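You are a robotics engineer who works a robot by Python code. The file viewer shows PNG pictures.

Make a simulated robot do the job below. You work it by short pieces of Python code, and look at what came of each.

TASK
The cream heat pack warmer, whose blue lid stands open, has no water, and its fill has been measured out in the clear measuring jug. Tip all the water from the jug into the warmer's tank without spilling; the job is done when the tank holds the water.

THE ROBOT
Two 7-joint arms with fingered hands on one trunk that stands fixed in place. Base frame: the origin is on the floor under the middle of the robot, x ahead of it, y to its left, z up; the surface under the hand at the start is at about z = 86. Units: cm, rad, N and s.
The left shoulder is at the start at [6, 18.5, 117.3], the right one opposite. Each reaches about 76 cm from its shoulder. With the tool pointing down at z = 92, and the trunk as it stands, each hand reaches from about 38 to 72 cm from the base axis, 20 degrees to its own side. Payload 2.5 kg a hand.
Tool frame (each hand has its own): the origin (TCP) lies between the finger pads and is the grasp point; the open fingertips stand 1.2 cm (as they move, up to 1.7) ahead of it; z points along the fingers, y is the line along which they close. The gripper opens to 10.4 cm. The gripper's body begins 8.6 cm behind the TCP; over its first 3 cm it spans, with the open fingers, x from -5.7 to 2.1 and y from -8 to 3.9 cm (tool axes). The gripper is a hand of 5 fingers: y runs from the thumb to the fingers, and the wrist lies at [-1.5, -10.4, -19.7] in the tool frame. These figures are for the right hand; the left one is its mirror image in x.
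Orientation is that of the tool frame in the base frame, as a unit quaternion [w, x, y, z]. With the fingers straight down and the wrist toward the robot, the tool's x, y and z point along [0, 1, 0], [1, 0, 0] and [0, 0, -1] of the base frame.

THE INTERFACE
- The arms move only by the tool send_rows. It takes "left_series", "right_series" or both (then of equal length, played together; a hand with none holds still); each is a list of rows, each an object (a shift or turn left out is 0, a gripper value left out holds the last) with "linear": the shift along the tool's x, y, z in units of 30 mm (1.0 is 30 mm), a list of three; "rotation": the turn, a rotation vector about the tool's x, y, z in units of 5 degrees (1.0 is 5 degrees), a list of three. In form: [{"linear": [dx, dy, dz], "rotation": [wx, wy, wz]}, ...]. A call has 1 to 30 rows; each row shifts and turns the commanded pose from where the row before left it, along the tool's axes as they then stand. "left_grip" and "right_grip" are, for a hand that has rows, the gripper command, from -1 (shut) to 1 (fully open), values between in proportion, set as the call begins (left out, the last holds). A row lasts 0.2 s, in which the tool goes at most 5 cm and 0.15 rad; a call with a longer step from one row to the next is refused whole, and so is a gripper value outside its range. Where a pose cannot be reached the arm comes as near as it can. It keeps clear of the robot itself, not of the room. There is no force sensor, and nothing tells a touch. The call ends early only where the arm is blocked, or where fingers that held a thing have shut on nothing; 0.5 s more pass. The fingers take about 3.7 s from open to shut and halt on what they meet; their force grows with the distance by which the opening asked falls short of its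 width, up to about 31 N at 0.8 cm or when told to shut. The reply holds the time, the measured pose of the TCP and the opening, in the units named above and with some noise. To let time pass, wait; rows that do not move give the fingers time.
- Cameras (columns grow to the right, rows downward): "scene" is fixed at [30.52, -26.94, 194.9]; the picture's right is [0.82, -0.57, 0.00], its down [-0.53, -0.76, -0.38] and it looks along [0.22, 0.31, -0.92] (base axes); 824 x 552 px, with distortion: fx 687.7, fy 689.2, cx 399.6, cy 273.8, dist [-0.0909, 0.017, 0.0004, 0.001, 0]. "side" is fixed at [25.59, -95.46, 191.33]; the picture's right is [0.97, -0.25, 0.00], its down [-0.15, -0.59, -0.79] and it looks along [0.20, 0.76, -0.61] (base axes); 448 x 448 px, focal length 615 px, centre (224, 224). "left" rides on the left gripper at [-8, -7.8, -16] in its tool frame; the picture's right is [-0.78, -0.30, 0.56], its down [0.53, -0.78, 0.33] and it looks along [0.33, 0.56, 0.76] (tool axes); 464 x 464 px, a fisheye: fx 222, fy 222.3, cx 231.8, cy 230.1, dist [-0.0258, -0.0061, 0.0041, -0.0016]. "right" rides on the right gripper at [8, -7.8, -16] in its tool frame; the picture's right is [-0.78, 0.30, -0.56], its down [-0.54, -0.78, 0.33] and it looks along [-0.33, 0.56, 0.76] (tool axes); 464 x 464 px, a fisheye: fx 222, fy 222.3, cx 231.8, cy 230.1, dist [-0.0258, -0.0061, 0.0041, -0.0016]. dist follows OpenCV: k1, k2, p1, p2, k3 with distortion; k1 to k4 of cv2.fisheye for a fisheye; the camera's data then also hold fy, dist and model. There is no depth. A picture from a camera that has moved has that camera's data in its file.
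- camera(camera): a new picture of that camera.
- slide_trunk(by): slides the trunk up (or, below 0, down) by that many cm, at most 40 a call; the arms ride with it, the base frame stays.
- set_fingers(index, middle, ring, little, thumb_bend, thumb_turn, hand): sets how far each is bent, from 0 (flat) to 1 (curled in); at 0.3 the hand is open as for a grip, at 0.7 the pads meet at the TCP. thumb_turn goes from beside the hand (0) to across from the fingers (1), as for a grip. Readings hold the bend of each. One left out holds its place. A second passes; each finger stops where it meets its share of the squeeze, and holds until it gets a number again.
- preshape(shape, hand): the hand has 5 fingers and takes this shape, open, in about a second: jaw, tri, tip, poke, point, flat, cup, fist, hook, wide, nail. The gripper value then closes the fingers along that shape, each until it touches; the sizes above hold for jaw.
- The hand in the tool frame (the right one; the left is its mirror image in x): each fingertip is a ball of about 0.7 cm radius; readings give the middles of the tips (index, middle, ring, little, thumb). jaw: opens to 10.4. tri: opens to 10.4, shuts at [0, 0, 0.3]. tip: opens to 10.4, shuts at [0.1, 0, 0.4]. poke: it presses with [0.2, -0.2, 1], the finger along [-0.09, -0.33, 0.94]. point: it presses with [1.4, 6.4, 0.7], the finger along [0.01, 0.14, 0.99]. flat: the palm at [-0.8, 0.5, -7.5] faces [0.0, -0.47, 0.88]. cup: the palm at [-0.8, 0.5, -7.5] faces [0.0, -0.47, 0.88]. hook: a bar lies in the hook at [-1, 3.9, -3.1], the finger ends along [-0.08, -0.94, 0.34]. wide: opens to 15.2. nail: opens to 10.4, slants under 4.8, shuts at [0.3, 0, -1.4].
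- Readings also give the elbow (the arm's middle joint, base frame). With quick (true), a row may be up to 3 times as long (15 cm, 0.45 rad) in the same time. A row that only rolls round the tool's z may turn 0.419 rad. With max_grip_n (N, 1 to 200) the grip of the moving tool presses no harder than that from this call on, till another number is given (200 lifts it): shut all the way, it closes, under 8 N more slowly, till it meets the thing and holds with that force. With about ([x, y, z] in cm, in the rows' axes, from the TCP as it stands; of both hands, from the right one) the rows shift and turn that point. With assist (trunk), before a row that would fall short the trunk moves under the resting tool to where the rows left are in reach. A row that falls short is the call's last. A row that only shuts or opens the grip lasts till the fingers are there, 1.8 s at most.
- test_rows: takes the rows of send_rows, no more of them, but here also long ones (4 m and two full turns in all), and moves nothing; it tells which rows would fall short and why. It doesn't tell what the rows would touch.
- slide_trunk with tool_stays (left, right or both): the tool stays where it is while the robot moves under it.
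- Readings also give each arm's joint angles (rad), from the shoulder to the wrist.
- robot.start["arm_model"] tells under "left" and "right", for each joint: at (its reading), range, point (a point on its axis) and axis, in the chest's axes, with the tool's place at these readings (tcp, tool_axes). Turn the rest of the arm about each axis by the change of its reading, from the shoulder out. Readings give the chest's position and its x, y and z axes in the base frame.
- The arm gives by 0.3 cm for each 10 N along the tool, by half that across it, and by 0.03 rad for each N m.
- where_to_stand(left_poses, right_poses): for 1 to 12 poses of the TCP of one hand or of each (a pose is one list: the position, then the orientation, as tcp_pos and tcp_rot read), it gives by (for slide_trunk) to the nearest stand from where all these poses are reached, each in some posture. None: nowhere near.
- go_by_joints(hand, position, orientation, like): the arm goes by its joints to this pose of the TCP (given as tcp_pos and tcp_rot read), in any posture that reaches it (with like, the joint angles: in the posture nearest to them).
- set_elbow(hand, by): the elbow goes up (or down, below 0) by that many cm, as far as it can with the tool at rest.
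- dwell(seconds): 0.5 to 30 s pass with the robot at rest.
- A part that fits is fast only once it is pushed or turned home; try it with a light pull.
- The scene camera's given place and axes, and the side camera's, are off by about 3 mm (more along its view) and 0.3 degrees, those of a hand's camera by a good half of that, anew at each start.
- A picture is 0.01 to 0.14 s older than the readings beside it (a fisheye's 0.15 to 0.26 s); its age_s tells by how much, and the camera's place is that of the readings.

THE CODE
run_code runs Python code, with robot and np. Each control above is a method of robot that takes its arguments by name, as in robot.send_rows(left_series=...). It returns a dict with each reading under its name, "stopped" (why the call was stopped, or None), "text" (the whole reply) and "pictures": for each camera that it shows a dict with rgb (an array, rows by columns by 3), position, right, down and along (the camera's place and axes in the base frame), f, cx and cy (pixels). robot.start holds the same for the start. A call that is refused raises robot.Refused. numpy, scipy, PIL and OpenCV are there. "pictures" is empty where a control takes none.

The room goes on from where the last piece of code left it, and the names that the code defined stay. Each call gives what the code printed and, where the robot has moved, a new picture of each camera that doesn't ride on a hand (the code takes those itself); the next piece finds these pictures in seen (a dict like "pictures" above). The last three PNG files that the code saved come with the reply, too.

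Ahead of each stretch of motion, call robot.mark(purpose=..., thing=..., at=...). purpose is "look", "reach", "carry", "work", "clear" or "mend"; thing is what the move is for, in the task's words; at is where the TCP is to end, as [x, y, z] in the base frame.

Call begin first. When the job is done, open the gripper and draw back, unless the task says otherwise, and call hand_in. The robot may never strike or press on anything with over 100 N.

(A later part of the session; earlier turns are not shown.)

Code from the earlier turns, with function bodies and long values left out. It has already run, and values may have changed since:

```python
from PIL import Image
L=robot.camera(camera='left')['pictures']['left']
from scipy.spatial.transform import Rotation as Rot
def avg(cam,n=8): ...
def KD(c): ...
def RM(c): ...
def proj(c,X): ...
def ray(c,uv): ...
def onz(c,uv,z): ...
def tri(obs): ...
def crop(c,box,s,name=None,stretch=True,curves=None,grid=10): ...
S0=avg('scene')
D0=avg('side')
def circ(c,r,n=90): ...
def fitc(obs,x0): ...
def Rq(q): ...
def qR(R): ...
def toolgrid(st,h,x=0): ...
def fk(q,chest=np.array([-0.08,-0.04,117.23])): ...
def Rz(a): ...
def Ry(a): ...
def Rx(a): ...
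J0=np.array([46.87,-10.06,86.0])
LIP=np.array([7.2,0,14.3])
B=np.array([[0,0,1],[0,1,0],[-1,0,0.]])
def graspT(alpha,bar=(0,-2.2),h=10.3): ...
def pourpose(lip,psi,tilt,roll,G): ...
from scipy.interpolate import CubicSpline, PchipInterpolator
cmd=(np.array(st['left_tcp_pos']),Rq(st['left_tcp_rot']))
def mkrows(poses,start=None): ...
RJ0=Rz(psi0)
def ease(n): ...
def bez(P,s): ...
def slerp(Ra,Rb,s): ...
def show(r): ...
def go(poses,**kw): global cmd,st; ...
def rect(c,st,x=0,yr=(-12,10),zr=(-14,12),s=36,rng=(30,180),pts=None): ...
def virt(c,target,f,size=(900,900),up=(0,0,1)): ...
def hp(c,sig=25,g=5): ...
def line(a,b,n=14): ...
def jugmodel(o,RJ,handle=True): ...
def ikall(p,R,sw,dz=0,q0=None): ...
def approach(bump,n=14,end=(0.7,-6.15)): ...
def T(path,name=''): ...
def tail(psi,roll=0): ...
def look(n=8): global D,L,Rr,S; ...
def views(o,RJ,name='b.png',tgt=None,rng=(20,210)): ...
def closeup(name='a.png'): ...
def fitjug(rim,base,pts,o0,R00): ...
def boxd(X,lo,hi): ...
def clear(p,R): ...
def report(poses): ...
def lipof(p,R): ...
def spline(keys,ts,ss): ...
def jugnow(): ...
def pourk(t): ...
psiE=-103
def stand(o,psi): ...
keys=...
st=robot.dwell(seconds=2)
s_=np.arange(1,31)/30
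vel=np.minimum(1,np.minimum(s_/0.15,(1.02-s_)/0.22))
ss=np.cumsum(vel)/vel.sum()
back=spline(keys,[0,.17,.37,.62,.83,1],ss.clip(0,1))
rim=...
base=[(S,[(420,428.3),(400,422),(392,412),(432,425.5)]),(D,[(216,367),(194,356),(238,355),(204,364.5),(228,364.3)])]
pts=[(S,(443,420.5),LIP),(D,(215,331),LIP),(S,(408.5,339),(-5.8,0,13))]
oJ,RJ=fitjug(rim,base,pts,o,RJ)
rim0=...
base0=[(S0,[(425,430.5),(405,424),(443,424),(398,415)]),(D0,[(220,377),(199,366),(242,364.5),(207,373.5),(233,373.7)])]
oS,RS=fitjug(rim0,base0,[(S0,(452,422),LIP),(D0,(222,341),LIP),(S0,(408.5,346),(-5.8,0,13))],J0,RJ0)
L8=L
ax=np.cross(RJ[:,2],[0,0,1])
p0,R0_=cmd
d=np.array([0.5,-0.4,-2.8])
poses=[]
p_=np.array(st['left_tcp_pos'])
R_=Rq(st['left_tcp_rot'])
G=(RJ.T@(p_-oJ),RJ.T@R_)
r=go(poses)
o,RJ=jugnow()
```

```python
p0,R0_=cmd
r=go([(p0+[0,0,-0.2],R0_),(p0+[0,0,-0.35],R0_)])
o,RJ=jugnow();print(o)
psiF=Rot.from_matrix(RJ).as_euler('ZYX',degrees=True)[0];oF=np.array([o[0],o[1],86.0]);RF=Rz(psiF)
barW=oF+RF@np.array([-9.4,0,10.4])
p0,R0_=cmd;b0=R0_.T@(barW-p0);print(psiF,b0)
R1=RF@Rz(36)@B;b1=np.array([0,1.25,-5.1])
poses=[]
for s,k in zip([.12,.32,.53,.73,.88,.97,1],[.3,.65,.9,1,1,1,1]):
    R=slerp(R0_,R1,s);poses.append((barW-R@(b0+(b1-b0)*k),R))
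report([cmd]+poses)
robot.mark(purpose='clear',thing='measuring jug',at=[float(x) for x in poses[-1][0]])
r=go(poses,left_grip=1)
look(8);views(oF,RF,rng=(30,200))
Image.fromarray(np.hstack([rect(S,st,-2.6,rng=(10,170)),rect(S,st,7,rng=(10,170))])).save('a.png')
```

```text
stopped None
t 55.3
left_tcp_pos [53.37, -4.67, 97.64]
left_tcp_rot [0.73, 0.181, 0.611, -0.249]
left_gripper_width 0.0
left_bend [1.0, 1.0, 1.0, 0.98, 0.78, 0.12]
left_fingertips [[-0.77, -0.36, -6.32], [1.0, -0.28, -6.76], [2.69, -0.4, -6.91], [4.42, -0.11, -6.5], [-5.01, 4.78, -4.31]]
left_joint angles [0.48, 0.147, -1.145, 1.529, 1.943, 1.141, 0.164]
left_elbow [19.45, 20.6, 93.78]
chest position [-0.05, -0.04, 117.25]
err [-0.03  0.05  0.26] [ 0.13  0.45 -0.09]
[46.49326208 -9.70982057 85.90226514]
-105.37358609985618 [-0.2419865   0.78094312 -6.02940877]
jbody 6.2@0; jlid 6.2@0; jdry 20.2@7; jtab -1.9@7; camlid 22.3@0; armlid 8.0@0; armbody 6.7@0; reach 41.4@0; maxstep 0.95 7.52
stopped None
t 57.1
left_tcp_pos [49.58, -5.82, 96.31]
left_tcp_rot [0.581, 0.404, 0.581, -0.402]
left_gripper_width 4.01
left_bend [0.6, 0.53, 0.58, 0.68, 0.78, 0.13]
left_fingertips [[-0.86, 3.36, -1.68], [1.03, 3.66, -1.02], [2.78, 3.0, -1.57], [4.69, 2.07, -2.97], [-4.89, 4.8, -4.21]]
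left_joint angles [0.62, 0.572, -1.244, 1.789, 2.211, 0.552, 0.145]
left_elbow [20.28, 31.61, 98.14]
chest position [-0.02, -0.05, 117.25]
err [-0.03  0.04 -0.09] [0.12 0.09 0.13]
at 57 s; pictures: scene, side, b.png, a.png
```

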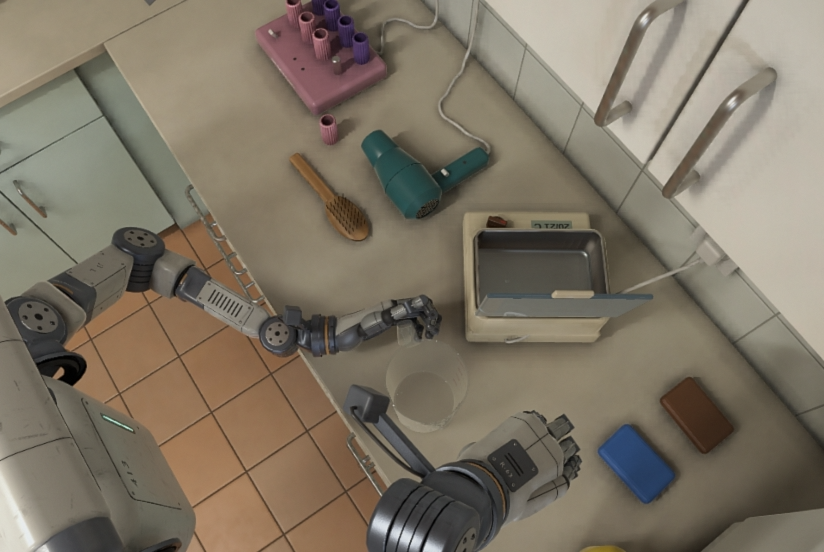

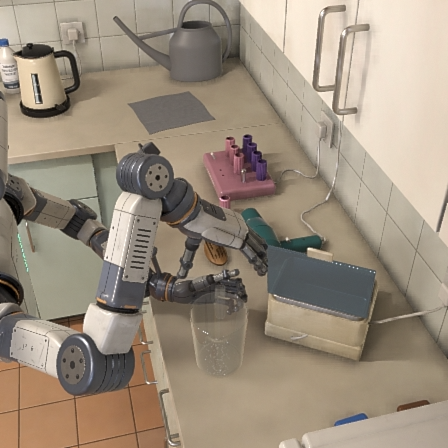

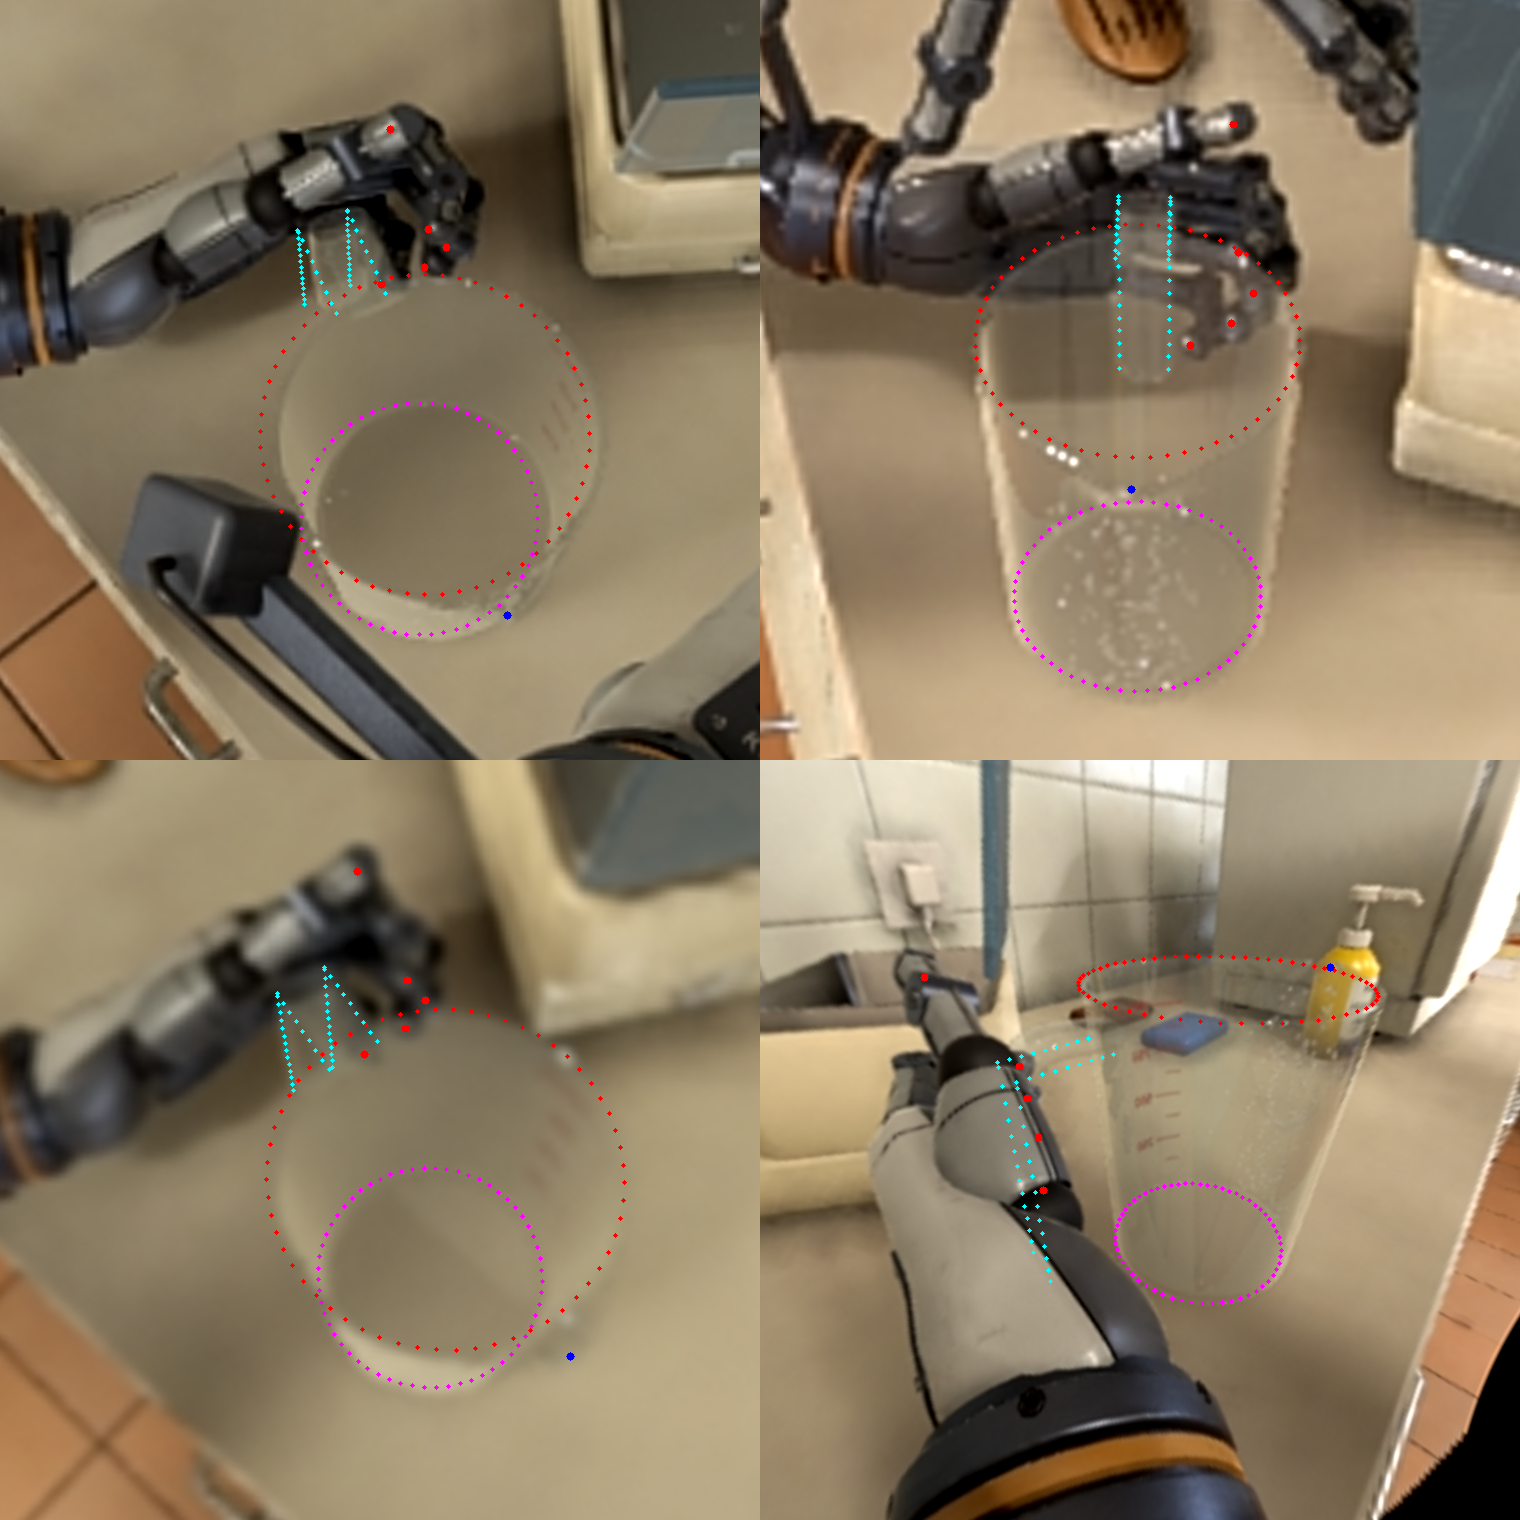

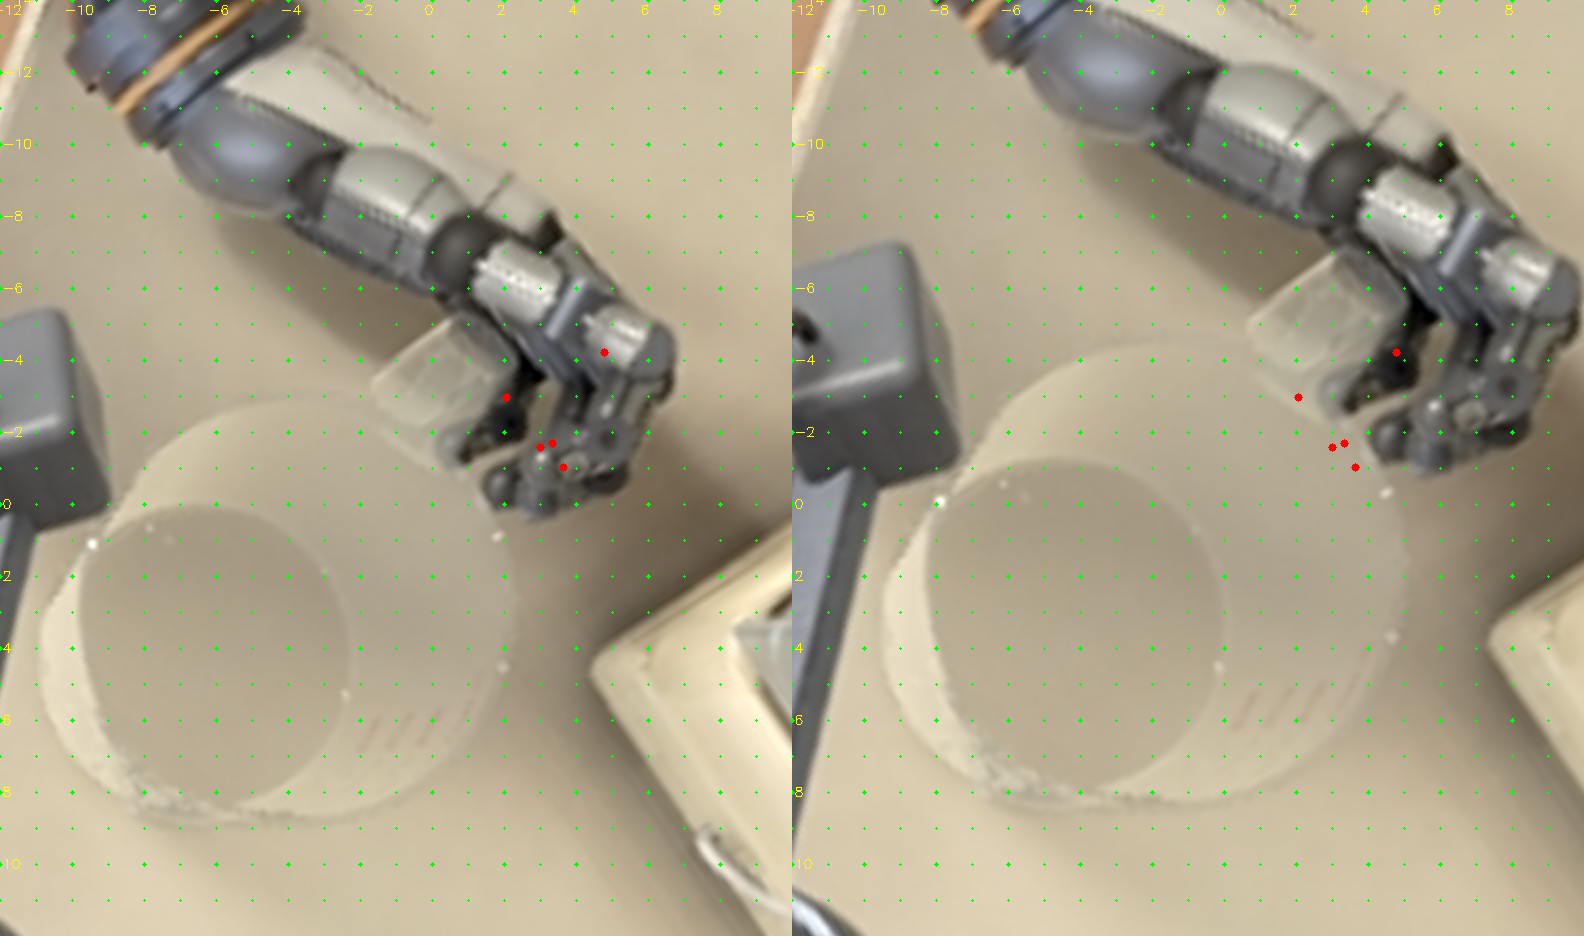

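```python
p0,R0_=cmd
K=[p0,p0+R0_@np.array([0,1.9,-0.6]),p0+R0_@np.array([0,3.0,-3.8]),p0+R0_@np.array([-1.5,4.0,-9.5]),np.array([46,14,111.])]
cs=PchipInterpolator([0,.14,.32,.55,1],K)
poses=[(cs(s),R0_) for s in ease(18)]
r=T(poses);assert r['text'].startswith('every')
robot.mark(purpose='clear',thing='measuring jug',at=[float(x) for x in poses[-1][0]])
r=go(poses)
look(8)
Image.fromarray(np.hstack([crop(c,(280,100,680,450),2.3,None,(20,200),grid=0) for c in (S0,S)])).save('a.png')
Image.fromarray(np.hstack([crop(virt(L,[68,-2,95],900),(0,0,900,900),1,None,False,grid=0),crop(virt(L,[47,-9,92],1300),(0,0,900,900),1,None,False,grid=0)])).save('b.png')
```

```text
18 every row is in reach
stopped None
t 61.0
left_tcp_pos [46.21, 13.99, 111.06]
left_tcp_rot [0.581, 0.402, 0.582, -0.402]
left_gripper_width 4.01
left_bend [0.6, 0.53, 0.58, 0.68, 0.78, 0.13]
left_fingertips [[-0.86, 3.36, -1.68], [1.03, 3.66, -1.02], [2.78, 3.0, -1.57], [4.69, 2.07, -2.97], [-4.89, 4.8, -4.21]]
left_joint angles [0.555, 1.457, -0.838, 2.241, 2.234, 0.251, 0.668]
left_elbow [9.58, 45.08, 113.87]
chest position [-0.02, -0.05, 117.25]
err [ 0.21 -0.01  0.06] [-0.06  0.07 -0.05]
at 61 s; pictures: scene, side, a.png, b.png
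```

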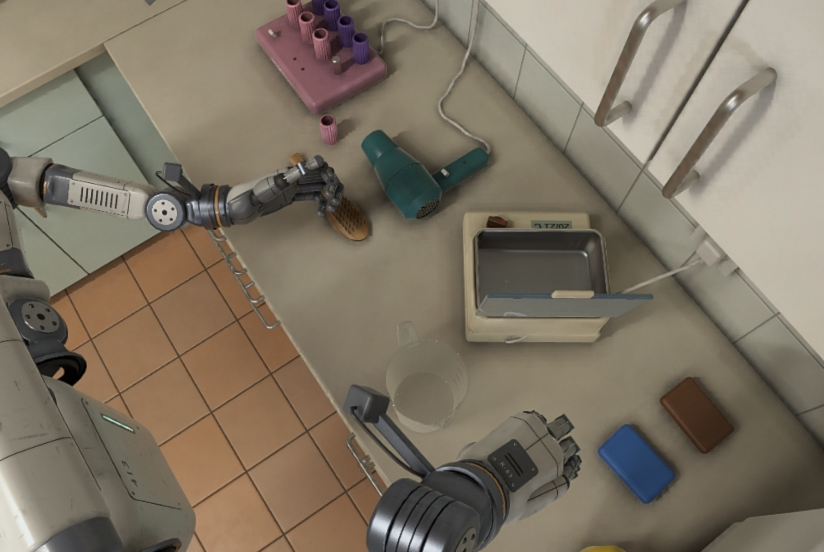

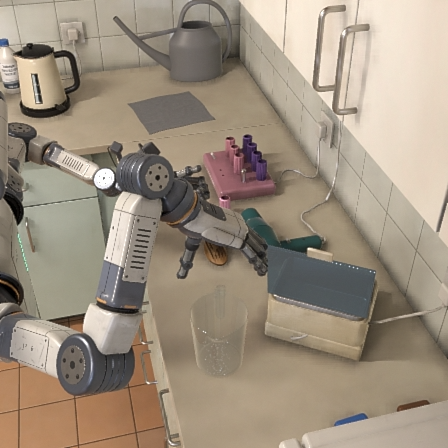

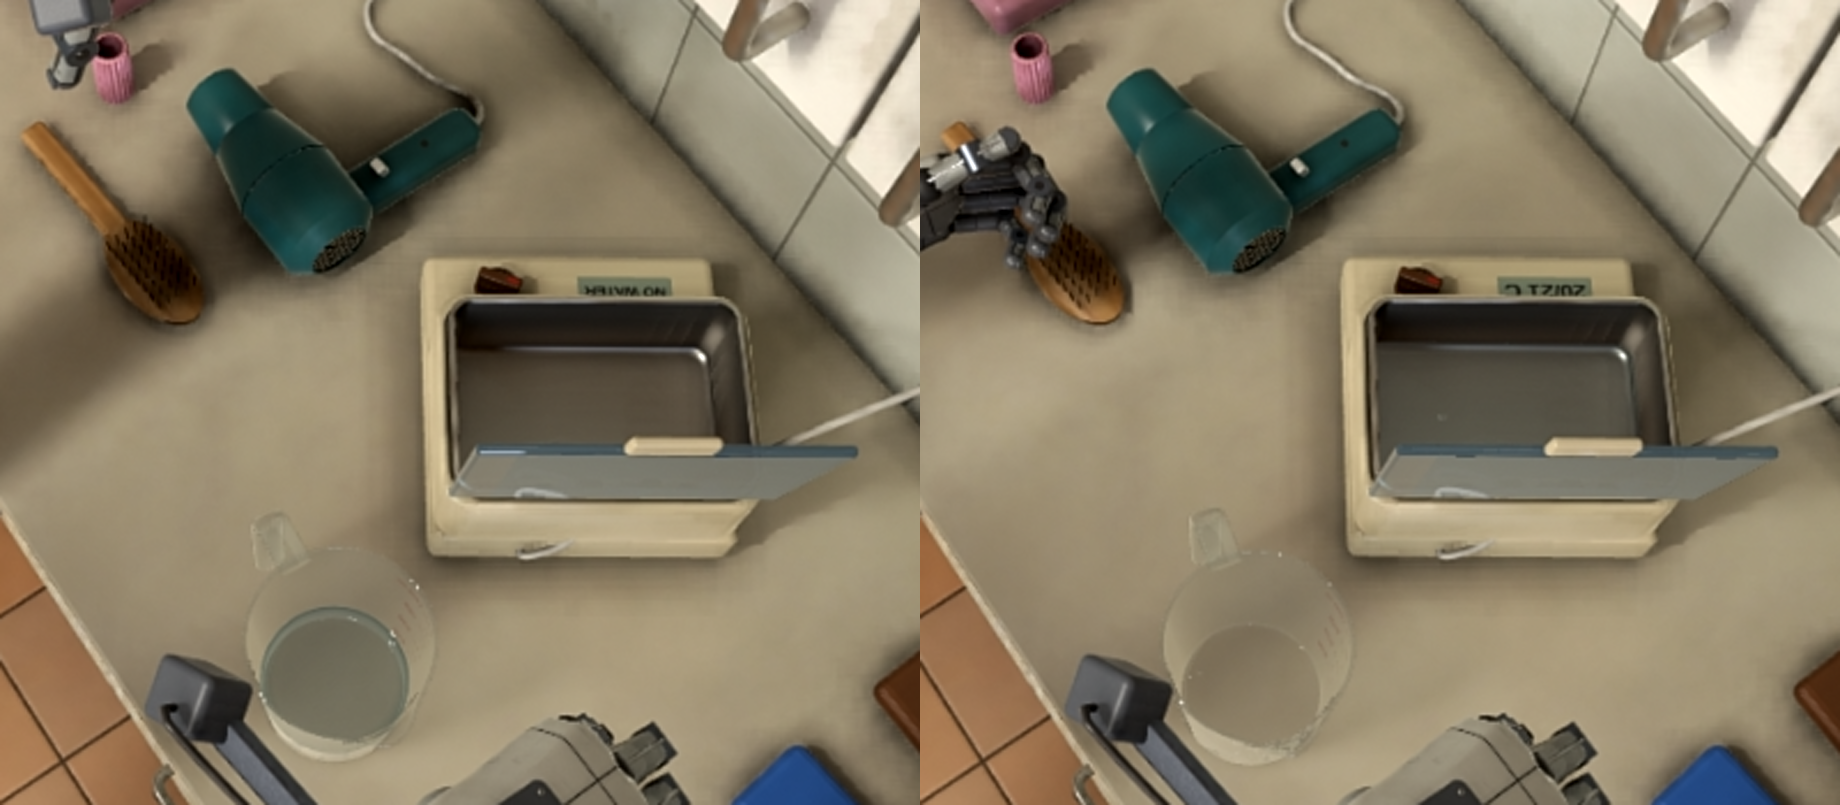

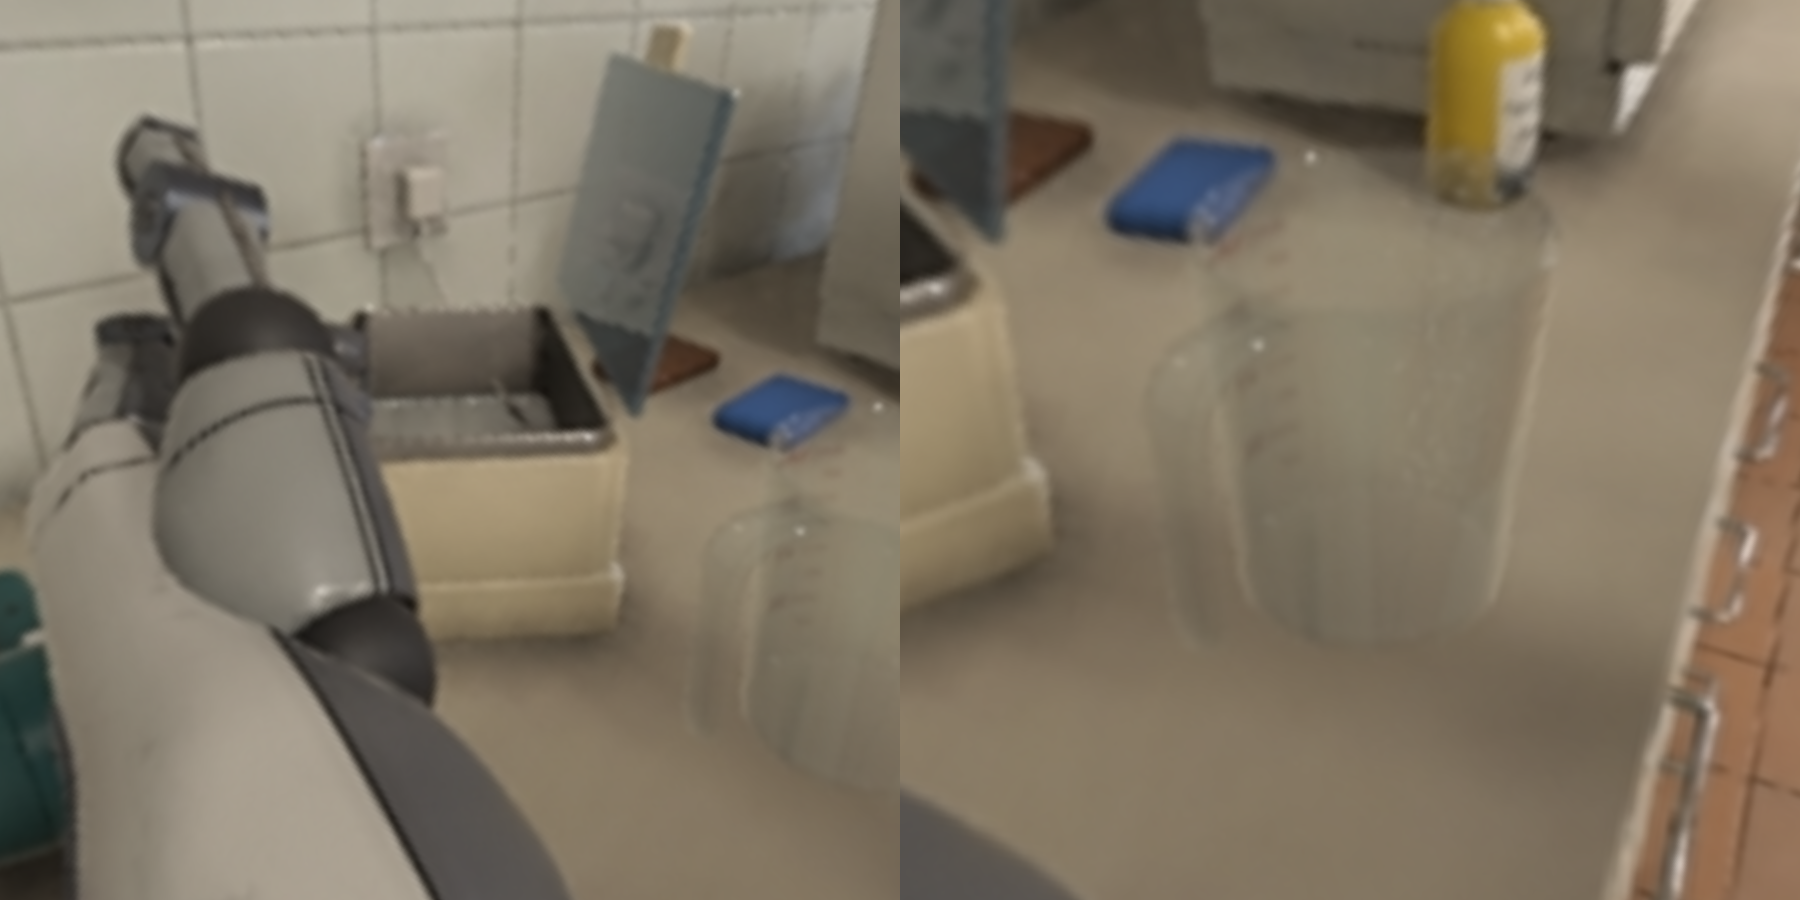

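Request:
hand_in()

```text
Handed in.
```

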